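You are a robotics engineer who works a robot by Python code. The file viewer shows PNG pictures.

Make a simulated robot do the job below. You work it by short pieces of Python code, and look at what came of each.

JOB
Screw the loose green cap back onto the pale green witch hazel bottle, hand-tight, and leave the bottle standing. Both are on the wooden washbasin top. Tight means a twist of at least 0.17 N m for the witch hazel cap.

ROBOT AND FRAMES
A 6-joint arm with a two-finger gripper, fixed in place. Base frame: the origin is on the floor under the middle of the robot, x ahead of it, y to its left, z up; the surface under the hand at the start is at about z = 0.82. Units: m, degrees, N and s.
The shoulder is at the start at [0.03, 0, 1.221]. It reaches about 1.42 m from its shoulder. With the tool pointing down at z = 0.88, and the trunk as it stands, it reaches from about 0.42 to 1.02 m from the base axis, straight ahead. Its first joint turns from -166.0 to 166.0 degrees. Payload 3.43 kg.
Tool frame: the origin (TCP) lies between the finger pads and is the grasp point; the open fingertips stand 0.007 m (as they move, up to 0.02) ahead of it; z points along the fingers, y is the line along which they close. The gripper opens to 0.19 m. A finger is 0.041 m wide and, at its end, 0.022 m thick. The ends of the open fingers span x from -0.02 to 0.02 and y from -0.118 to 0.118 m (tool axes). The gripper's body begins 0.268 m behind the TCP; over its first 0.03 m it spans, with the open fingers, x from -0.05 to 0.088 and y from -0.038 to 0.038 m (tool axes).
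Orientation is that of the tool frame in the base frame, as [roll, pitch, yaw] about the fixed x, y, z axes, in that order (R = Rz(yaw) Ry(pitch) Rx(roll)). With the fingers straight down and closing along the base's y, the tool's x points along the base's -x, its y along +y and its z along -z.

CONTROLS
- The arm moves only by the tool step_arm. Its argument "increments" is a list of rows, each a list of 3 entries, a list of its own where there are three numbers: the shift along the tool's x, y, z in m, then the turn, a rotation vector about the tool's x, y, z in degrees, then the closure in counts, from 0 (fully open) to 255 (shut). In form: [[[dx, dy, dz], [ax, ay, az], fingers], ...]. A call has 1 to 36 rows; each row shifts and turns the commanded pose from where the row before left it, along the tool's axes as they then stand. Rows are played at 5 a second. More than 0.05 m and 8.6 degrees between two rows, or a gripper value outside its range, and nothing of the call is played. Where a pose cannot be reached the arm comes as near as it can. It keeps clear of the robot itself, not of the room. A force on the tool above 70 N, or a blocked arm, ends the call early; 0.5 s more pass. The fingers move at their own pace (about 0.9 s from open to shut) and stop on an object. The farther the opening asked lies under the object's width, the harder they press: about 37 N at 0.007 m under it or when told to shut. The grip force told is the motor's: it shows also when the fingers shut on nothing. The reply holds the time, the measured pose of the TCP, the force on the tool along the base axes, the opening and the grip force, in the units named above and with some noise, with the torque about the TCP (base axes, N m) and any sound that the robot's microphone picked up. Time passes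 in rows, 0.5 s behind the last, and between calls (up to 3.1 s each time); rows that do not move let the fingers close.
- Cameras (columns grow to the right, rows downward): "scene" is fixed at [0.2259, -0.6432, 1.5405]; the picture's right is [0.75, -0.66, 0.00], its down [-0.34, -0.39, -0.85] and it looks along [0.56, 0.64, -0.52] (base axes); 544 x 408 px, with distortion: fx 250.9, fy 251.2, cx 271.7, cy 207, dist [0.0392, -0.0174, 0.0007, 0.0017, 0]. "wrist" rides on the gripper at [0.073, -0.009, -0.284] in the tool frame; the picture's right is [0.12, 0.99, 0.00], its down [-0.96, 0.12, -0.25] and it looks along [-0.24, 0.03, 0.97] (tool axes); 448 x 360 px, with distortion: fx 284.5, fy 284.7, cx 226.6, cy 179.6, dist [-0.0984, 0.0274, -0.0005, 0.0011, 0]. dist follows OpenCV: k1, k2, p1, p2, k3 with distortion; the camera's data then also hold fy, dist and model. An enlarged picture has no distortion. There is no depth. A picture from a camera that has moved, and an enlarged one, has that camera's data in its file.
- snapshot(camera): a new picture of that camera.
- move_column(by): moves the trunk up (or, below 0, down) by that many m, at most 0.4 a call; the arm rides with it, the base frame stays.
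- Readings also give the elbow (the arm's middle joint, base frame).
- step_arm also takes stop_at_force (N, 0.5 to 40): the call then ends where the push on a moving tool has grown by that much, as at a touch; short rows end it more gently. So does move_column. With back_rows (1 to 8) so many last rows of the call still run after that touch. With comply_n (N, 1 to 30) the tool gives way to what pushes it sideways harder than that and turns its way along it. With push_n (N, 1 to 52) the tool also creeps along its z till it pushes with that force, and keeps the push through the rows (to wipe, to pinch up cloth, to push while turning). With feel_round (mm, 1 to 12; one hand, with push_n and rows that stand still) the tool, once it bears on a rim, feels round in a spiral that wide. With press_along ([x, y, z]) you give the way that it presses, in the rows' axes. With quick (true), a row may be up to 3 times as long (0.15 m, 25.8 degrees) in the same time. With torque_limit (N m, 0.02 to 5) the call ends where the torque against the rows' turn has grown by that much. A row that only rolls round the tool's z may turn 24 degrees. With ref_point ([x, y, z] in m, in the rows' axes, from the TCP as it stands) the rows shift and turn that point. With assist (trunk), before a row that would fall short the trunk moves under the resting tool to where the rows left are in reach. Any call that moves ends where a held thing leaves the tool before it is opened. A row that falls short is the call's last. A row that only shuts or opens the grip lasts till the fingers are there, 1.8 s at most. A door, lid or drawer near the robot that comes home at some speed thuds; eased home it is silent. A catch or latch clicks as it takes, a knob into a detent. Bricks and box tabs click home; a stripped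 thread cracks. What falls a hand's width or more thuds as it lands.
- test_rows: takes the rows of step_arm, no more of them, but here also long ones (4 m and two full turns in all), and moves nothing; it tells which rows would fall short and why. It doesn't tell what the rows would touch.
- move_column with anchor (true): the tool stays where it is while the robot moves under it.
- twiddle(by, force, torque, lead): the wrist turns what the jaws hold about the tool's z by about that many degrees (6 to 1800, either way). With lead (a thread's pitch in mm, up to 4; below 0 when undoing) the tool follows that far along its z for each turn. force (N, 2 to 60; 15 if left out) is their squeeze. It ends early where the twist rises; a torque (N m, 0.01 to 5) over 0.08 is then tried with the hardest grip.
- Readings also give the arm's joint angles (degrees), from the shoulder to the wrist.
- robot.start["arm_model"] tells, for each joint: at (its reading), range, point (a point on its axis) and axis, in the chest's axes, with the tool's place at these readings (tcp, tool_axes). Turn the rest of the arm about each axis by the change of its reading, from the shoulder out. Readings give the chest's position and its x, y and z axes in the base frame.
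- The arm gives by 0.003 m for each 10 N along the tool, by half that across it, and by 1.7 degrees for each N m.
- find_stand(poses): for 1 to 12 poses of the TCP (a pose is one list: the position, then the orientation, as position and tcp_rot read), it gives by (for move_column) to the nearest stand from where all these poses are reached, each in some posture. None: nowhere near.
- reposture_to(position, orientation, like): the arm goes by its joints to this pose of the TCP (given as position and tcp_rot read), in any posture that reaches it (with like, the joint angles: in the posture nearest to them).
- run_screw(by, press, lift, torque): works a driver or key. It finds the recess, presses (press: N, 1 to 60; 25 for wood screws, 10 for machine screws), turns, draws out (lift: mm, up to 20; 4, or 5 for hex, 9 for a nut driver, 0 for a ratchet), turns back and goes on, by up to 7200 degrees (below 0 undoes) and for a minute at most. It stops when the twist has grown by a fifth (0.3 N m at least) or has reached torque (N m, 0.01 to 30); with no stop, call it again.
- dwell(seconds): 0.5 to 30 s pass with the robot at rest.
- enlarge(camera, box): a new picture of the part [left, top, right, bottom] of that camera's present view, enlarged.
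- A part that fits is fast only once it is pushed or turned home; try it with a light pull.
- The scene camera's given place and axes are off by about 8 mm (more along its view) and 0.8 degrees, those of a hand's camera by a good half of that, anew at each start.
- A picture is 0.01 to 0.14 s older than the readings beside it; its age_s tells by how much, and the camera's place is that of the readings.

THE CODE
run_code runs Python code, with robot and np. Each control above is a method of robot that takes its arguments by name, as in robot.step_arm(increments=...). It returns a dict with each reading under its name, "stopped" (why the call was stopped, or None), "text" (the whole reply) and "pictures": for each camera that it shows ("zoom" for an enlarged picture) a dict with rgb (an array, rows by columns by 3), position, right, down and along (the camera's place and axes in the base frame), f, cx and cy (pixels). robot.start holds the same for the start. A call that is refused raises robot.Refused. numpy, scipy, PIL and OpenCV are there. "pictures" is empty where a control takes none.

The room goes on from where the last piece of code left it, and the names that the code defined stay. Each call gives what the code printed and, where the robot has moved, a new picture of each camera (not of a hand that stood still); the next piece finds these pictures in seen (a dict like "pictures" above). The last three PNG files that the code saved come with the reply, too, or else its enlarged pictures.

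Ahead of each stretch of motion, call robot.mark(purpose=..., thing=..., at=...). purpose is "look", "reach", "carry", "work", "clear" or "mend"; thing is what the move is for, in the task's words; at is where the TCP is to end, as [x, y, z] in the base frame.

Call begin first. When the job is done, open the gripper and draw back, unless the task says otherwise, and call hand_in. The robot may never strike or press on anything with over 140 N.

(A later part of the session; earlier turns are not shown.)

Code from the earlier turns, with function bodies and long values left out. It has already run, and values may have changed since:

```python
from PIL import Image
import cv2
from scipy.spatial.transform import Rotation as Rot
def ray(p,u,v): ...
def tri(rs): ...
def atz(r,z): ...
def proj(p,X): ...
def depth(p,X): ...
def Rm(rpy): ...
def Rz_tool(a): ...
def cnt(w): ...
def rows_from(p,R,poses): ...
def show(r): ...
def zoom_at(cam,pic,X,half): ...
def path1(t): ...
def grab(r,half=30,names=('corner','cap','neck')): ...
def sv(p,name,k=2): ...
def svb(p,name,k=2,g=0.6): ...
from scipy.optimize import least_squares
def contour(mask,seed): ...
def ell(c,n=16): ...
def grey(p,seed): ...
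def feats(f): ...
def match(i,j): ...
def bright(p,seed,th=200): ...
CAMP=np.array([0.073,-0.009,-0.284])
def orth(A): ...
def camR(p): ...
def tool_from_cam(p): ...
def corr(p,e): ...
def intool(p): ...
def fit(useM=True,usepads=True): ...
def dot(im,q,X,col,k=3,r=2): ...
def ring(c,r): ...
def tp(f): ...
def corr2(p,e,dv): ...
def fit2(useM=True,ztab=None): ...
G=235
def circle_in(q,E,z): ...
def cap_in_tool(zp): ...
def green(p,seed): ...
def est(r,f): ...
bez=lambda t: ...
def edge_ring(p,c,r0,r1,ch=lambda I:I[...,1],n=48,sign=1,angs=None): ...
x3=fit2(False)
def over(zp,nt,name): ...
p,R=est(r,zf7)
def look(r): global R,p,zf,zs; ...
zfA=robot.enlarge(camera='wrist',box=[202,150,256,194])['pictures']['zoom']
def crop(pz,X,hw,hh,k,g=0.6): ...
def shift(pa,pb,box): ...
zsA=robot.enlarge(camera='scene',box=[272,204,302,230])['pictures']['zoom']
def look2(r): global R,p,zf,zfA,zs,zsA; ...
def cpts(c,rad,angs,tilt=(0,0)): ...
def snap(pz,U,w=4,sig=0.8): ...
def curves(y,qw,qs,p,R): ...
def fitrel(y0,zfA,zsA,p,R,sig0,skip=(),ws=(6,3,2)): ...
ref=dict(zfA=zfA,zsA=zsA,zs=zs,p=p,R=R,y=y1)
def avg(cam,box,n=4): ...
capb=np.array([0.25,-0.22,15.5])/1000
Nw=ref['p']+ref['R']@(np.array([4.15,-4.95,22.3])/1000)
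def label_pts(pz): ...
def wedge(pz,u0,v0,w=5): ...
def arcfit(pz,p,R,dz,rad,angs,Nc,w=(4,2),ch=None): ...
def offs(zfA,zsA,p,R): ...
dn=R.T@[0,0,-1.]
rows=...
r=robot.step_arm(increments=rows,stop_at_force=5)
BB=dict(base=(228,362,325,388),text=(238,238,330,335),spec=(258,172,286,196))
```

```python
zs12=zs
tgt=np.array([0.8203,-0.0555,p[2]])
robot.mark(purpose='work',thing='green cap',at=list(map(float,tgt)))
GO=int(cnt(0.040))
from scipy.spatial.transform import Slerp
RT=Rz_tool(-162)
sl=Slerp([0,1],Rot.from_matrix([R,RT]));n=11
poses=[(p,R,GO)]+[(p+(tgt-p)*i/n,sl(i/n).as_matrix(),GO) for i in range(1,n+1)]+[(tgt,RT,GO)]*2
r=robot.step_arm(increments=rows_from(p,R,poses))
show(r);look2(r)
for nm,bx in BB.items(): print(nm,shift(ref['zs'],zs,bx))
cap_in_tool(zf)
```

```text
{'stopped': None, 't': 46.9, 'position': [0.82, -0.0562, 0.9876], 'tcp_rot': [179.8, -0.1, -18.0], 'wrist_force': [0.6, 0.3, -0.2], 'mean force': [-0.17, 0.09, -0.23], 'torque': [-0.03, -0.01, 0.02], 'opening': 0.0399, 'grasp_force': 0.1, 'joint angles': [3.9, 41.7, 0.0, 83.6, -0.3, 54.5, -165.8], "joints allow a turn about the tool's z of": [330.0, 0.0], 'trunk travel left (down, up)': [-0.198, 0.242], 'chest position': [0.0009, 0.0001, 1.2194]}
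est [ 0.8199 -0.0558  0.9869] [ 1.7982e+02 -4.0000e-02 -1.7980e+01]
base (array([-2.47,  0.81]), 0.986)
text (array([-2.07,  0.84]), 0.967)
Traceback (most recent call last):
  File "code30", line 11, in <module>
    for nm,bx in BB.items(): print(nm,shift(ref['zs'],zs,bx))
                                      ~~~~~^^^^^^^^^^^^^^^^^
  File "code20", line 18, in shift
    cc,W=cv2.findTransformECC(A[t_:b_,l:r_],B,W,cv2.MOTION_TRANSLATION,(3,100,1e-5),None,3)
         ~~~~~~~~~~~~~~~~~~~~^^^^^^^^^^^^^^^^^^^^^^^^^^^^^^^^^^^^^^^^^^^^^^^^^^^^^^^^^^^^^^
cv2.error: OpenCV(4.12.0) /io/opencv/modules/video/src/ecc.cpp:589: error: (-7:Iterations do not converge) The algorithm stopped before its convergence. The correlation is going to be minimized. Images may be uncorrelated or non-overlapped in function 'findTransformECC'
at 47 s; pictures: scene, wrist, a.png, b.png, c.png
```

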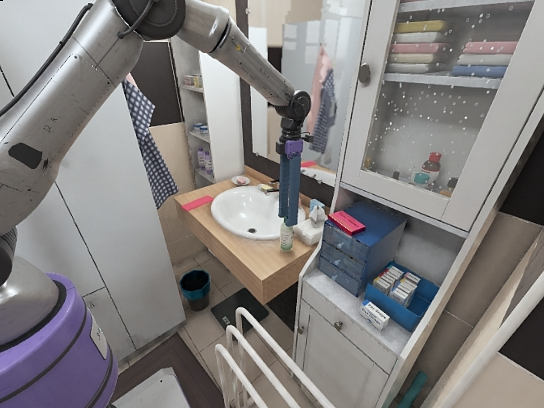

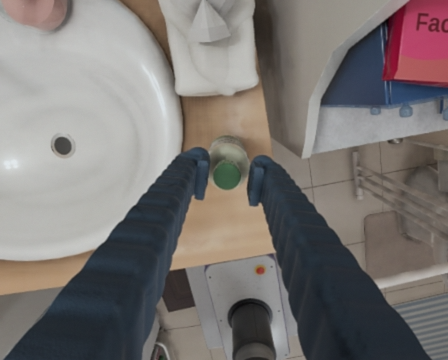

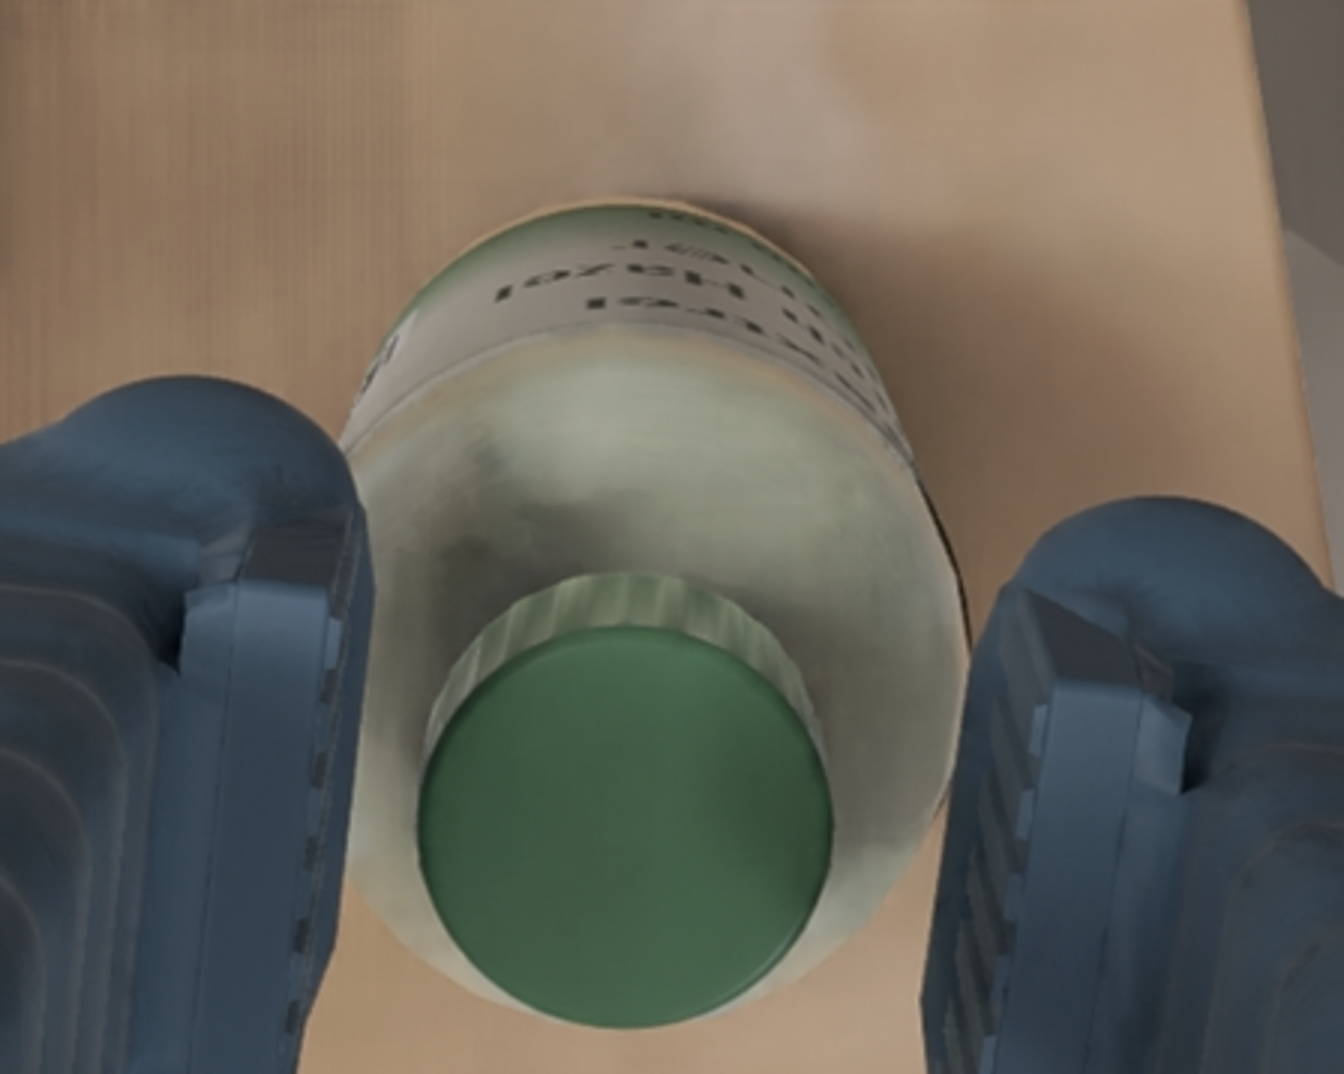

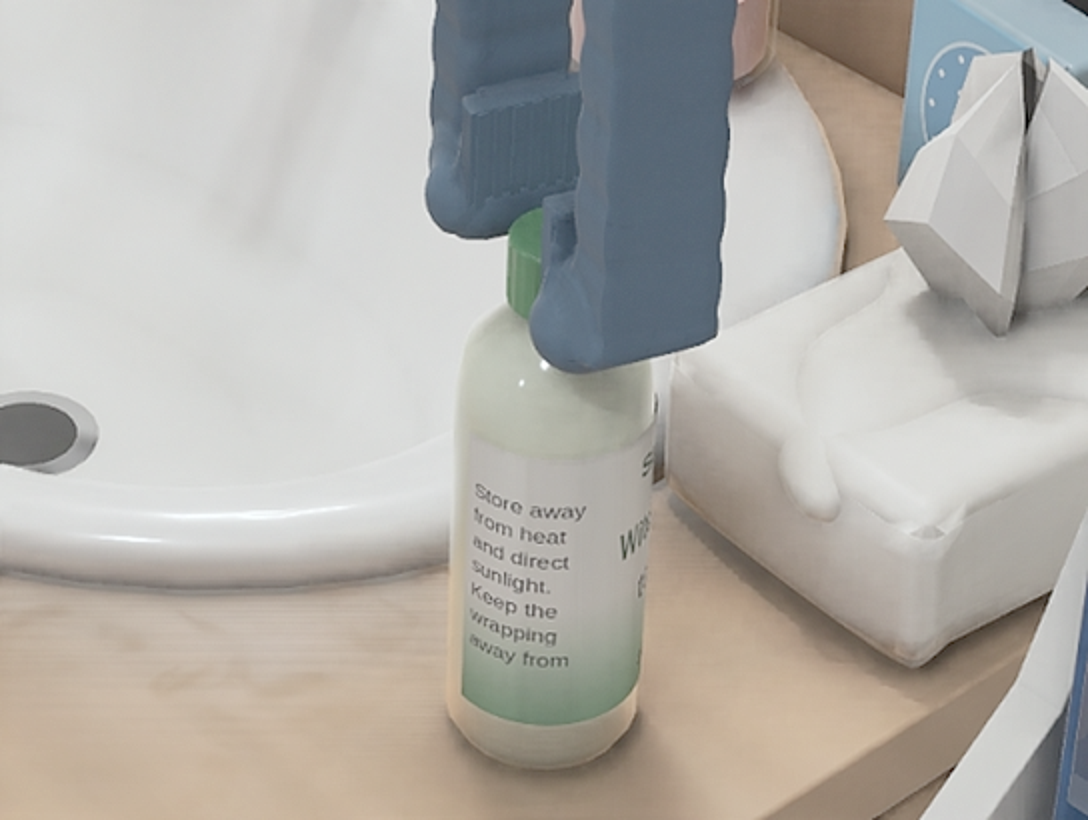

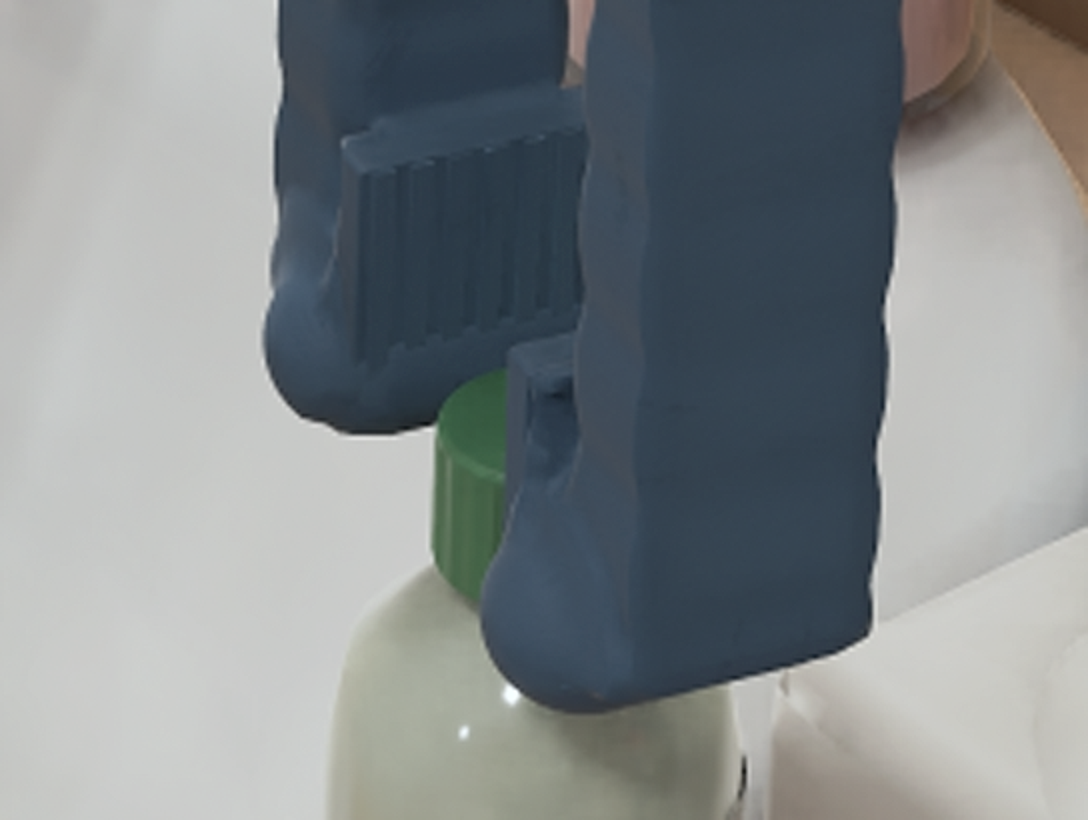

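```python
cap_in_tool(zf);zs13=zs;zsA13=zsA
r=robot.step_arm(increments=[[[0.0001,-0.0014,0.0005],[0,0,0],int(cnt(0.034))],[[0,0,0],[0,0,0],int(cnt(0.034))],[[0,0,0],[0,0,0],G],[[0,0,0],[0,0,0],G]])
show(r)
assert r['opening']>0.025 and np.linalg.norm(r['wrist_force'])<6
r=robot.step_arm(increments=[[[0,0,0],[0,0,0],G]]*3+[[[0,0,0],[0,0,4],G]]+[[[0,0,0],[0,0,8],G]]*14,push_n=14,torque_limit=0.12)
show(r);look2(r)
def shifts(za,zb):
    for nm,bx in dict(base=(224,364,320,390),text=(234,240,325,337)).items():
        try:print(nm,shift(za,zb,bx))
        except Exception: print(nm,'-')
shifts(zs13,zs)
```

```text
ell [212.2 255.   98.4 100.9]
cap in tool -0.006 [ 0.56 -1.93] 13.7
cap in tool -0.0035 [-0.07 -1.86] 13.83
cap in tool -0.001 [-0.69 -1.78] 13.95
{'stopped': None, 't': 48.0, 'position': [0.8196, -0.0548, 0.9851], 'tcp_rot': [179.6, 0.1, -17.9], 'wrist_force': [-0.4, 0.1, -0.1], 'mean force': [0.04, -0.08, 0.15], 'torque': [-0.08, 0.06, -0.02], 'opening': 0.027, 'grasp_force': 36.8, 'joint angles': [3.8, 41.9, 0.0, 83.4, -0.5, 54.7, -165.5], "joints allow a turn about the tool's z of": [330.0, 0.0], 'trunk travel left (down, up)': [-0.198, 0.242], 'chest position': [0.001, 0.0, 1.2194]}
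{'stopped': None, 't': 52.1, 'position': [0.8188, -0.0545, 0.9857], 'tcp_rot': [179.7, 0.0, -134.0], 'wrist_force': [-2.6, 1.5, 13.7], 'torque': [0.22, 0.17, 0.06], 'opening': 0.027, 'grasp_force': 36.6, 'joint angles': [4.1, 42.1, 0.0, 83.3, 0.2, 54.7, -50.3], "joints allow a turn about the tool's z of": [220.0, -120.0], 'trunk travel left (down, up)': [-0.198, 0.242], 'chest position': [0.0005, 0.0013, 1.2198]}
est [ 0.819  -0.0545  0.9848] [ 1.7977e+02  1.0000e-02 -1.3399e+02]
base (array([ 0.45, -0.25]), 0.993)
text (array([ 0.09, -0.34]), 0.976)
at 52 s; pictures: scene, wrist, a.png, b.png, c.png
```

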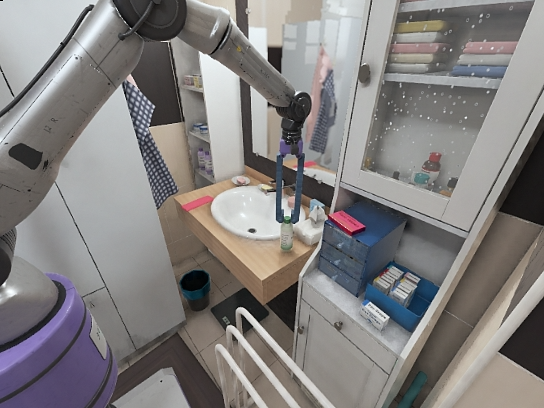

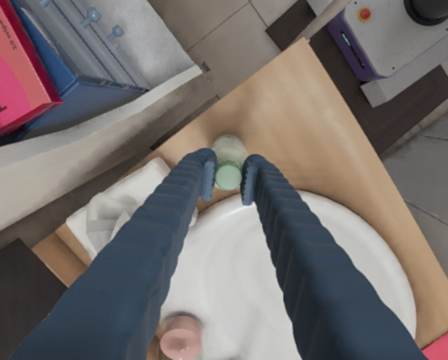

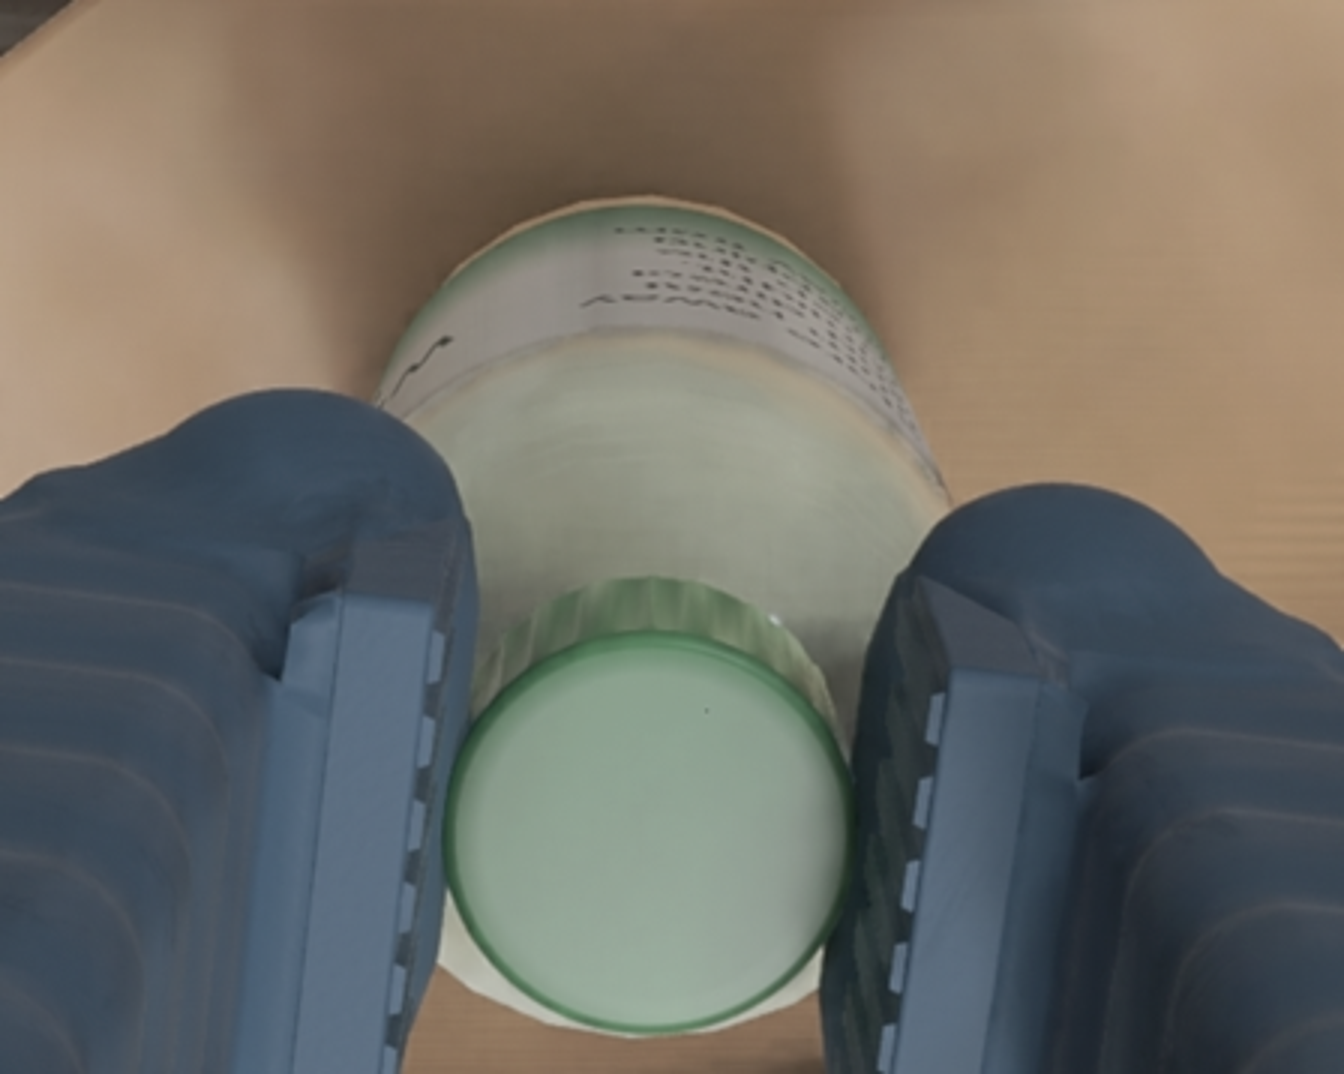

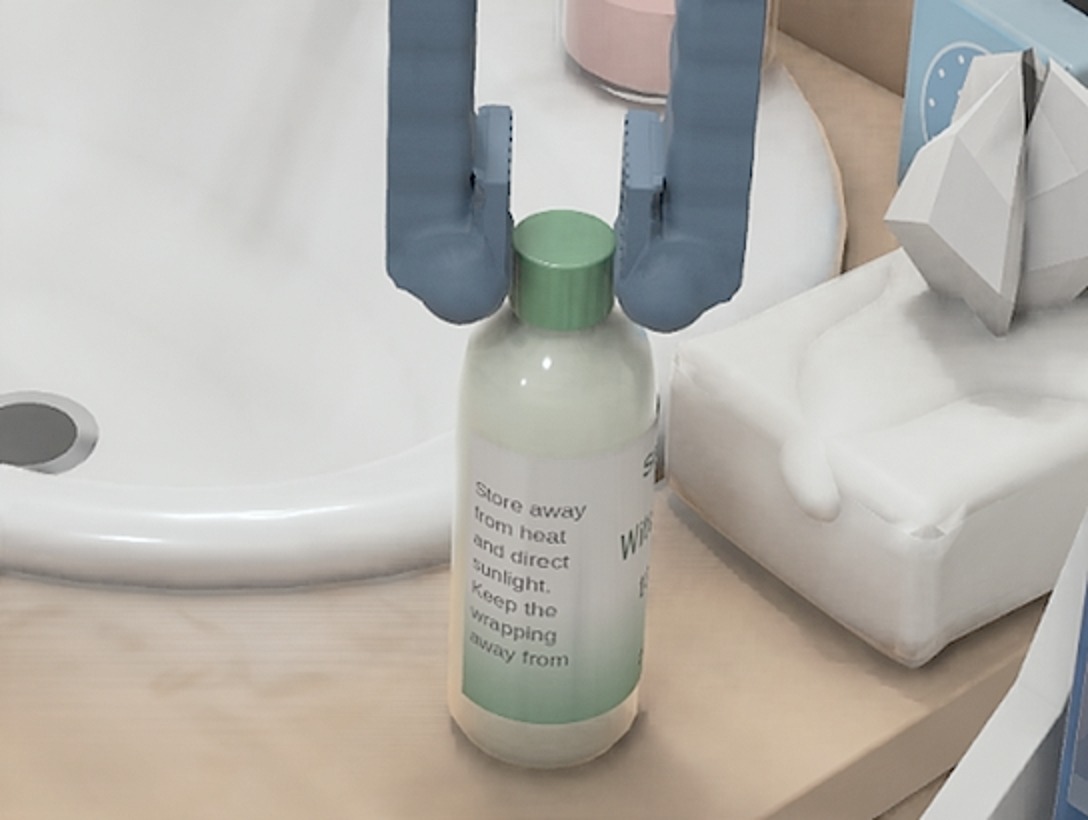

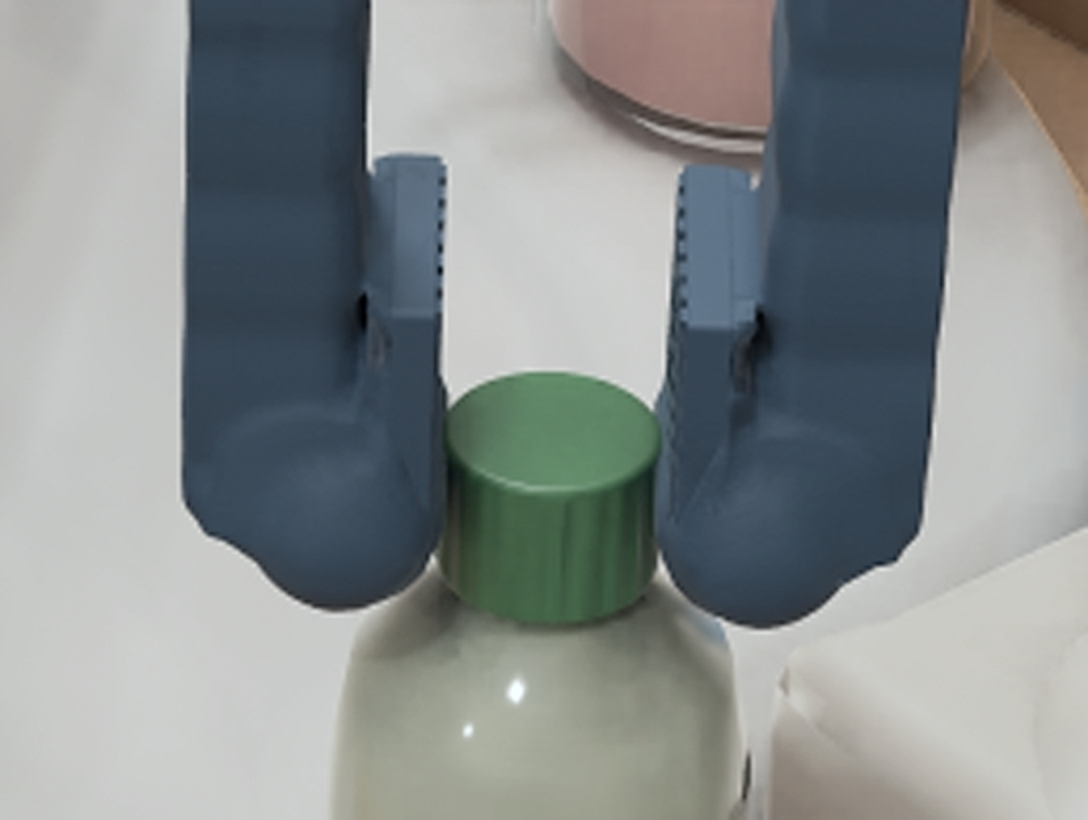

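```python
zs14=zs;zsA14=zsA;zfA14=zfA
r=robot.step_arm(increments=[[[0,0,0],[0,0,6],G]]*36,push_n=16,torque_limit=0.11)
show(r);look2(r);shifts(zs14,zs)
```

```text
{'stopped': 'stopped in row 27: the torque grew by the amount asked; the commanded pose is now the measured one', 't': 58.4, 'position': [0.8213, -0.0557, 0.9831], 'tcp_rot': [179.8, 0.3, 70.9], 'wrist_force': [0.6, 0.7, 2.3], 'torque': [-0.01, -0.02, 0.0], 'opening': 0.027, 'grasp_force': 36.8, 'joint angles': [3.9, 42.0, 0.0, 83.5, -0.3, 54.2, 105.3], "joints allow a turn about the tool's z of": [60.0, -270.0], 'trunk travel left (down, up)': [-0.198, 0.242], 'chest position': [0.0009, 0.0014, 1.2199], 'stopped in row 27': 'the torque grew by the amount asked; the commanded pose is now the measured one'}
est [ 0.821  -0.0554  0.9824] [179.82   0.23  70.86]
base (array([2.9 , 0.59]), 0.991)
text (array([2.73, 0.67]), 0.628)
at 58 s; pictures: scene, wrist, a.png, b.png, c.png
```

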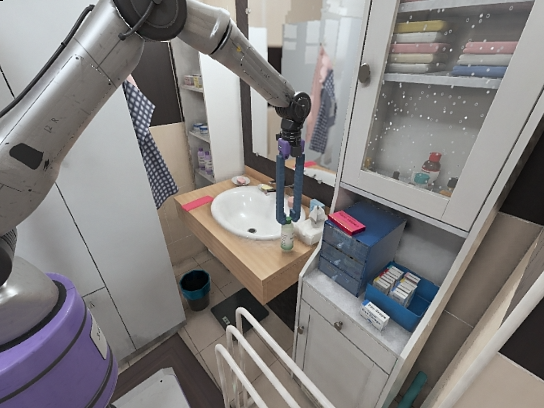

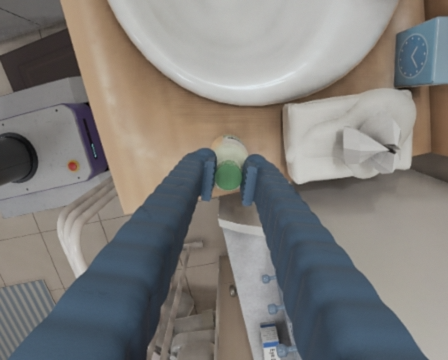

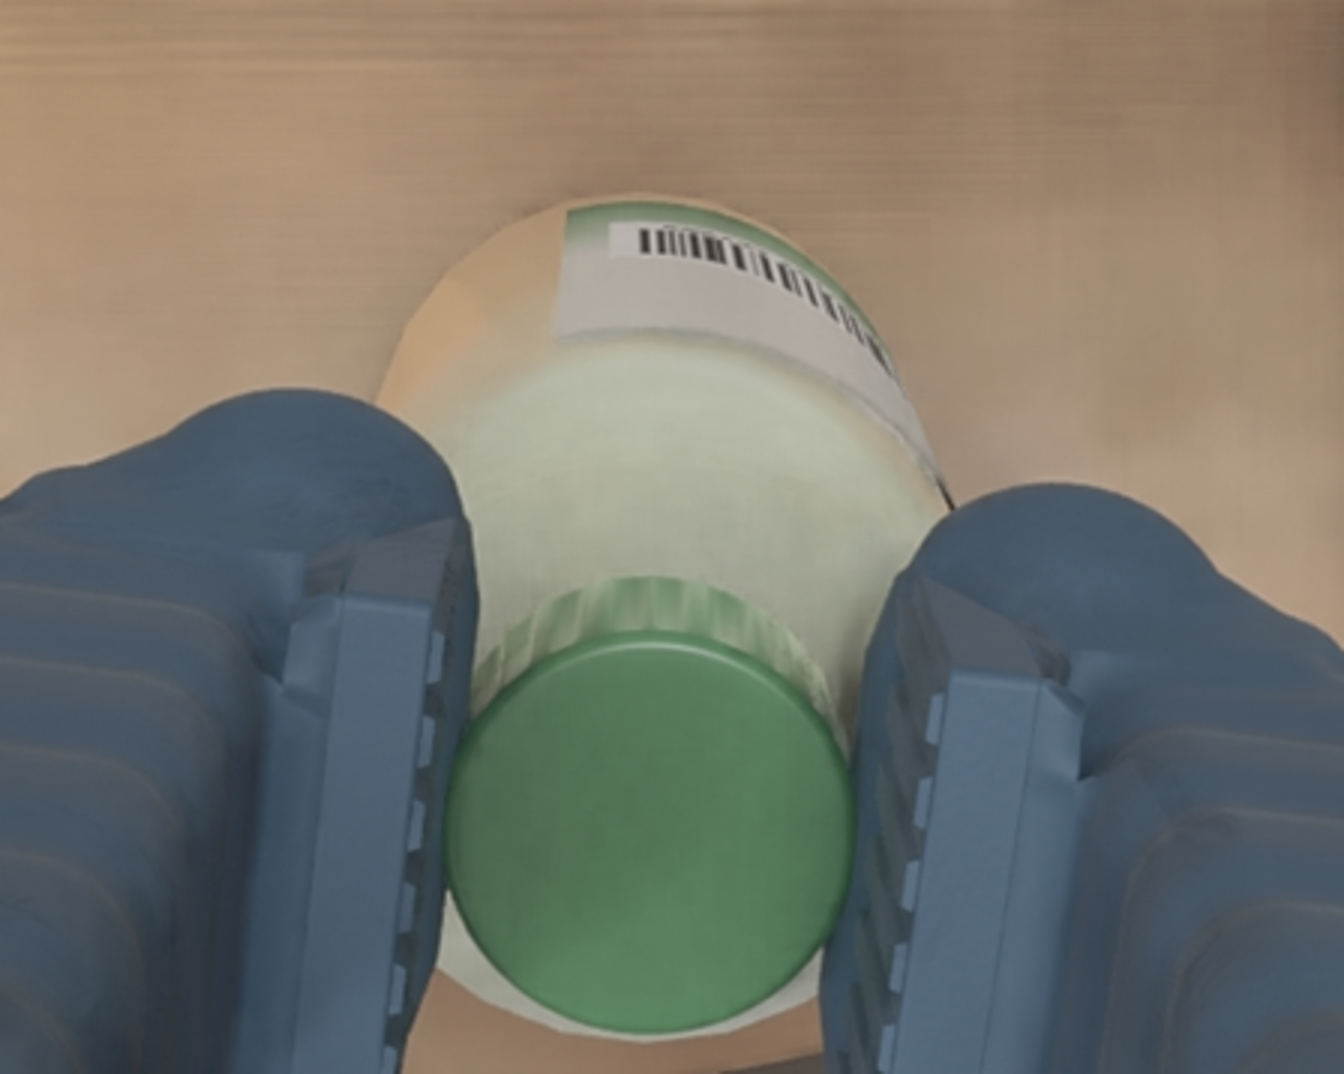

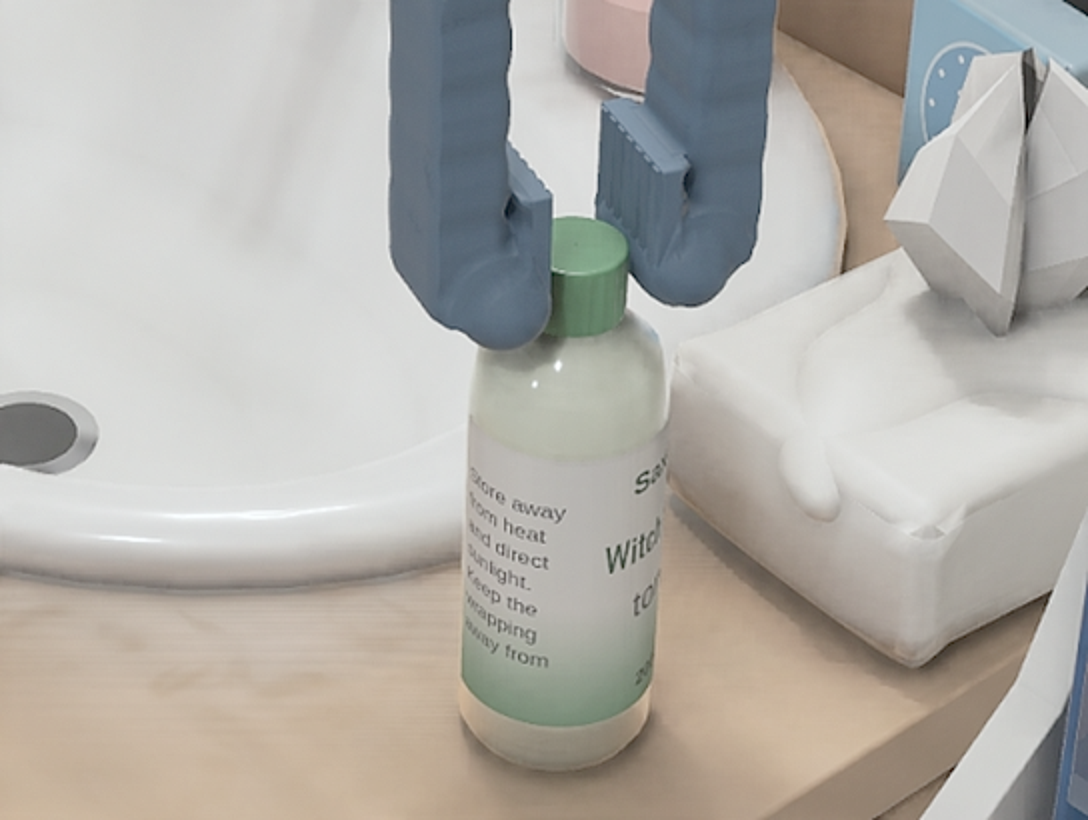

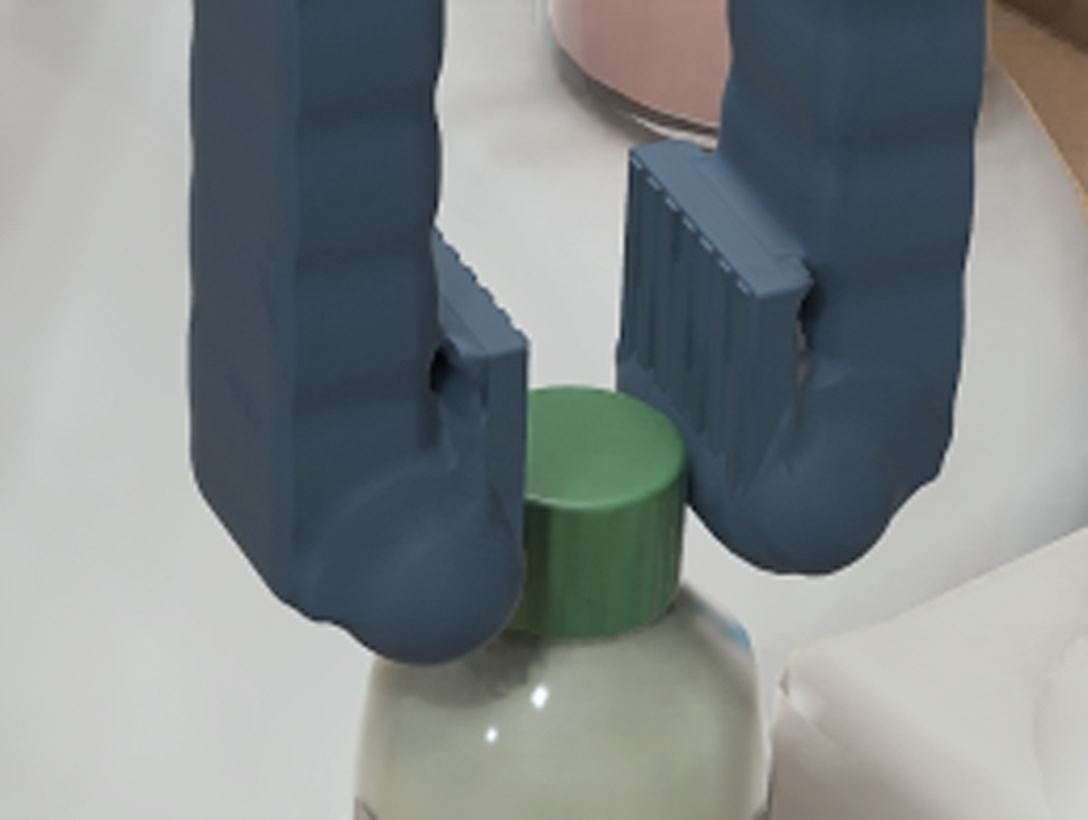

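```python
zs15=zs;zsA15=zsA;zfA15=zfA
r=robot.step_arm(increments=[[[0,0,0],[0,0,0],G]]*5+[[[0,0,0],[0,0,2],G]]*8,push_n=32,torque_limit=0.28)
print(r['text']);look2(r);shifts(zs15,zs)
```

```text
t: 63.1
position: [0.8254, -0.0563, 0.9831]
tcp_rot: [179.6, 0.2, 58.7]
wrist_force: [0.3, -1.8, 2.6]
torque: [-0.09, -0.11, -0.01]
opening: 0.027
grasp_force: 37.2
joint angles: [3.9, 42.3, 0.0, 83.0, -0.4, 54.4, 117.7]
elbow: [0.4485, -0.0266, 1.6117]
joints allow a turn about the tool's z of: [50.0, -290.0]
trunk travel left (down, up): [-0.198, 0.242]
chest position: [0.0008, 0.0014, 1.2197]
chest axes: [[1.0, 0.0, -0.0007], [0.0, 1.0, -0.0001], [0.0007, 0.0001, 1.0]]
stopped in row 12: the torque grew by the amount asked; the commanded pose is now the measured one
est [ 0.8252 -0.0559  0.9829] [179.64   0.18  58.72]
base (array([ 2.1 , -1.02]), 0.99)
text (array([ 1.41, -1.36]), 0.937)
at 63 s; pictures: scene, wrist, a.png, b.png, c.png
```

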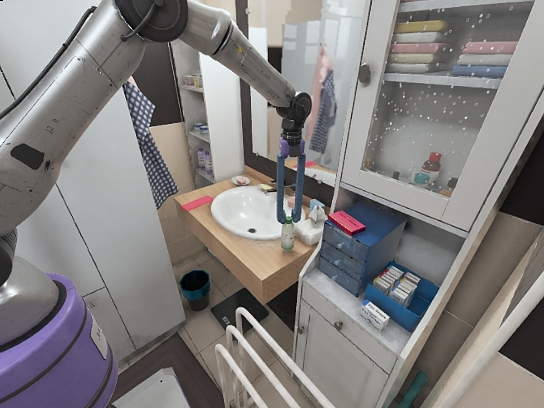

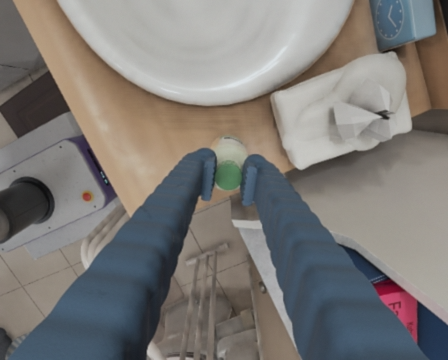

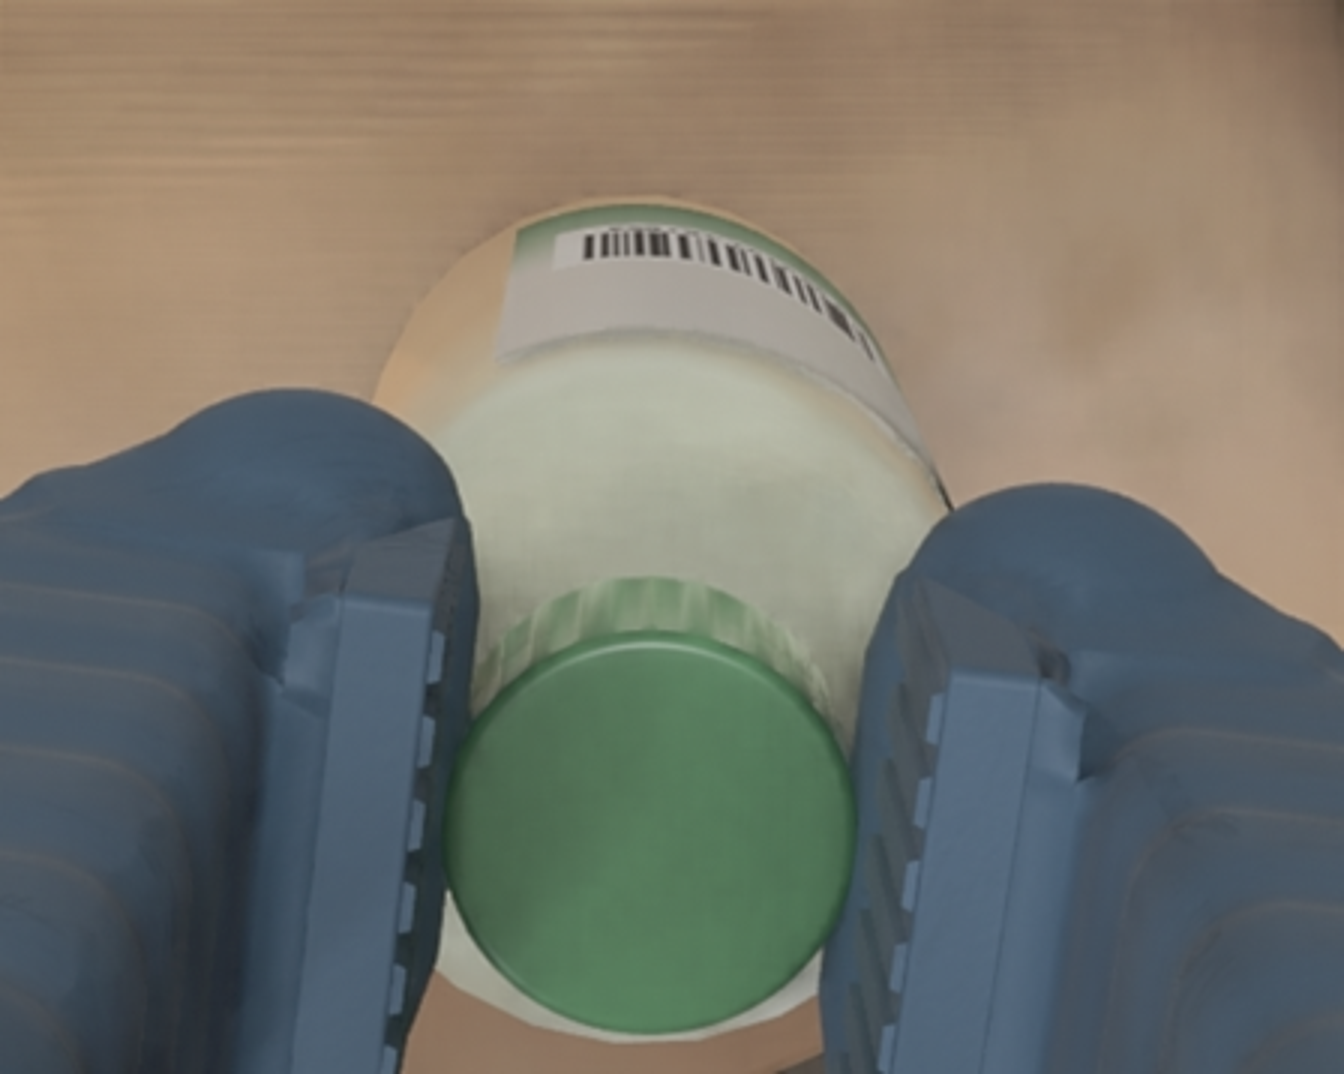

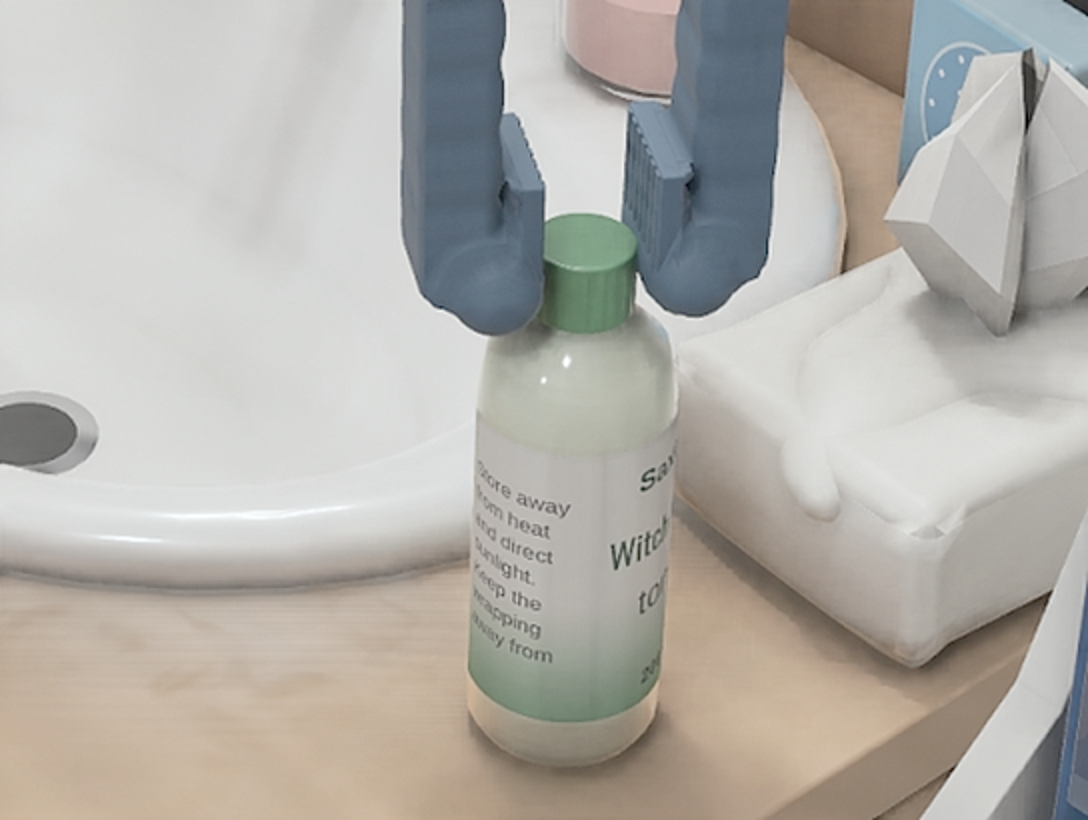

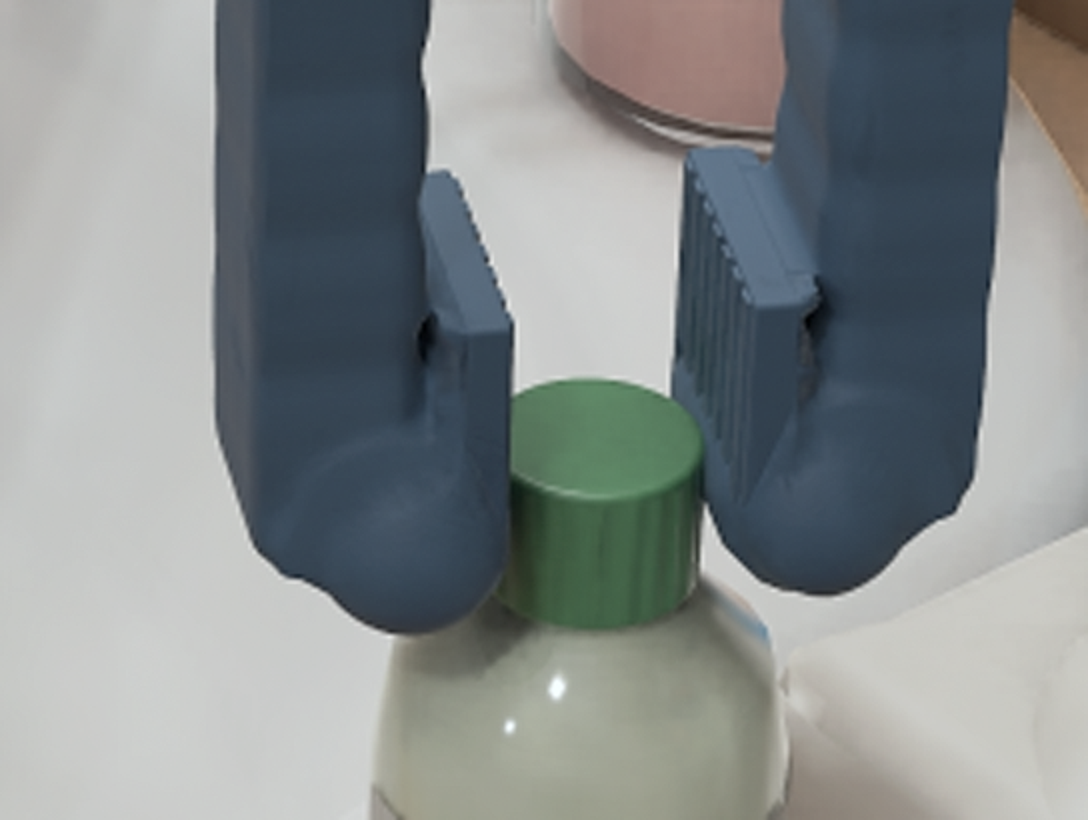

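```python
zs16=zs;zsA16=zsA;zfA16=zfA
r=robot.step_arm(increments=[[[0,0,0],[0,0,0],G]]*5+[[[0,0,0],[0,0,1.3],G]]*5,push_n=38,torque_limit=0.40)
print(r['text']);look2(r);shifts(zs16,zs)
```

```text
t: 66.2
position: [0.8258, -0.0565, 0.9828]
tcp_rot: [179.4, -0.2, 52.8]
wrist_force: [-2.6, 0.5, 37.5]
torque: [0.01, 0.09, 0.33]
opening: 0.027
grasp_force: 36.4
joint angles: [4.0, 42.5, 0.0, 83.0, -0.2, 53.9, 123.4]
elbow: [0.4448, -0.0299, 1.6102]
joints allow a turn about the tool's z of: [40.0, -290.0]
trunk travel left (down, up): [-0.198, 0.242]
chest position: [-0.001, -0.0006, 1.2184]
chest axes: [[1.0, 0.0, 0.0013], [0.0, 1.0, -0.0002], [-0.0013, 0.0002, 1.0]]
est [ 0.8257 -0.0569  0.9824] [ 1.7938e+02 -1.5000e-01  5.2840e+01]
base (array([ 0.11, -0.22]), 0.997)
text (array([-0.36, -0.24]), 0.955)
at 66 s; pictures: scene, wrist, a.png, b.png, c.png
```

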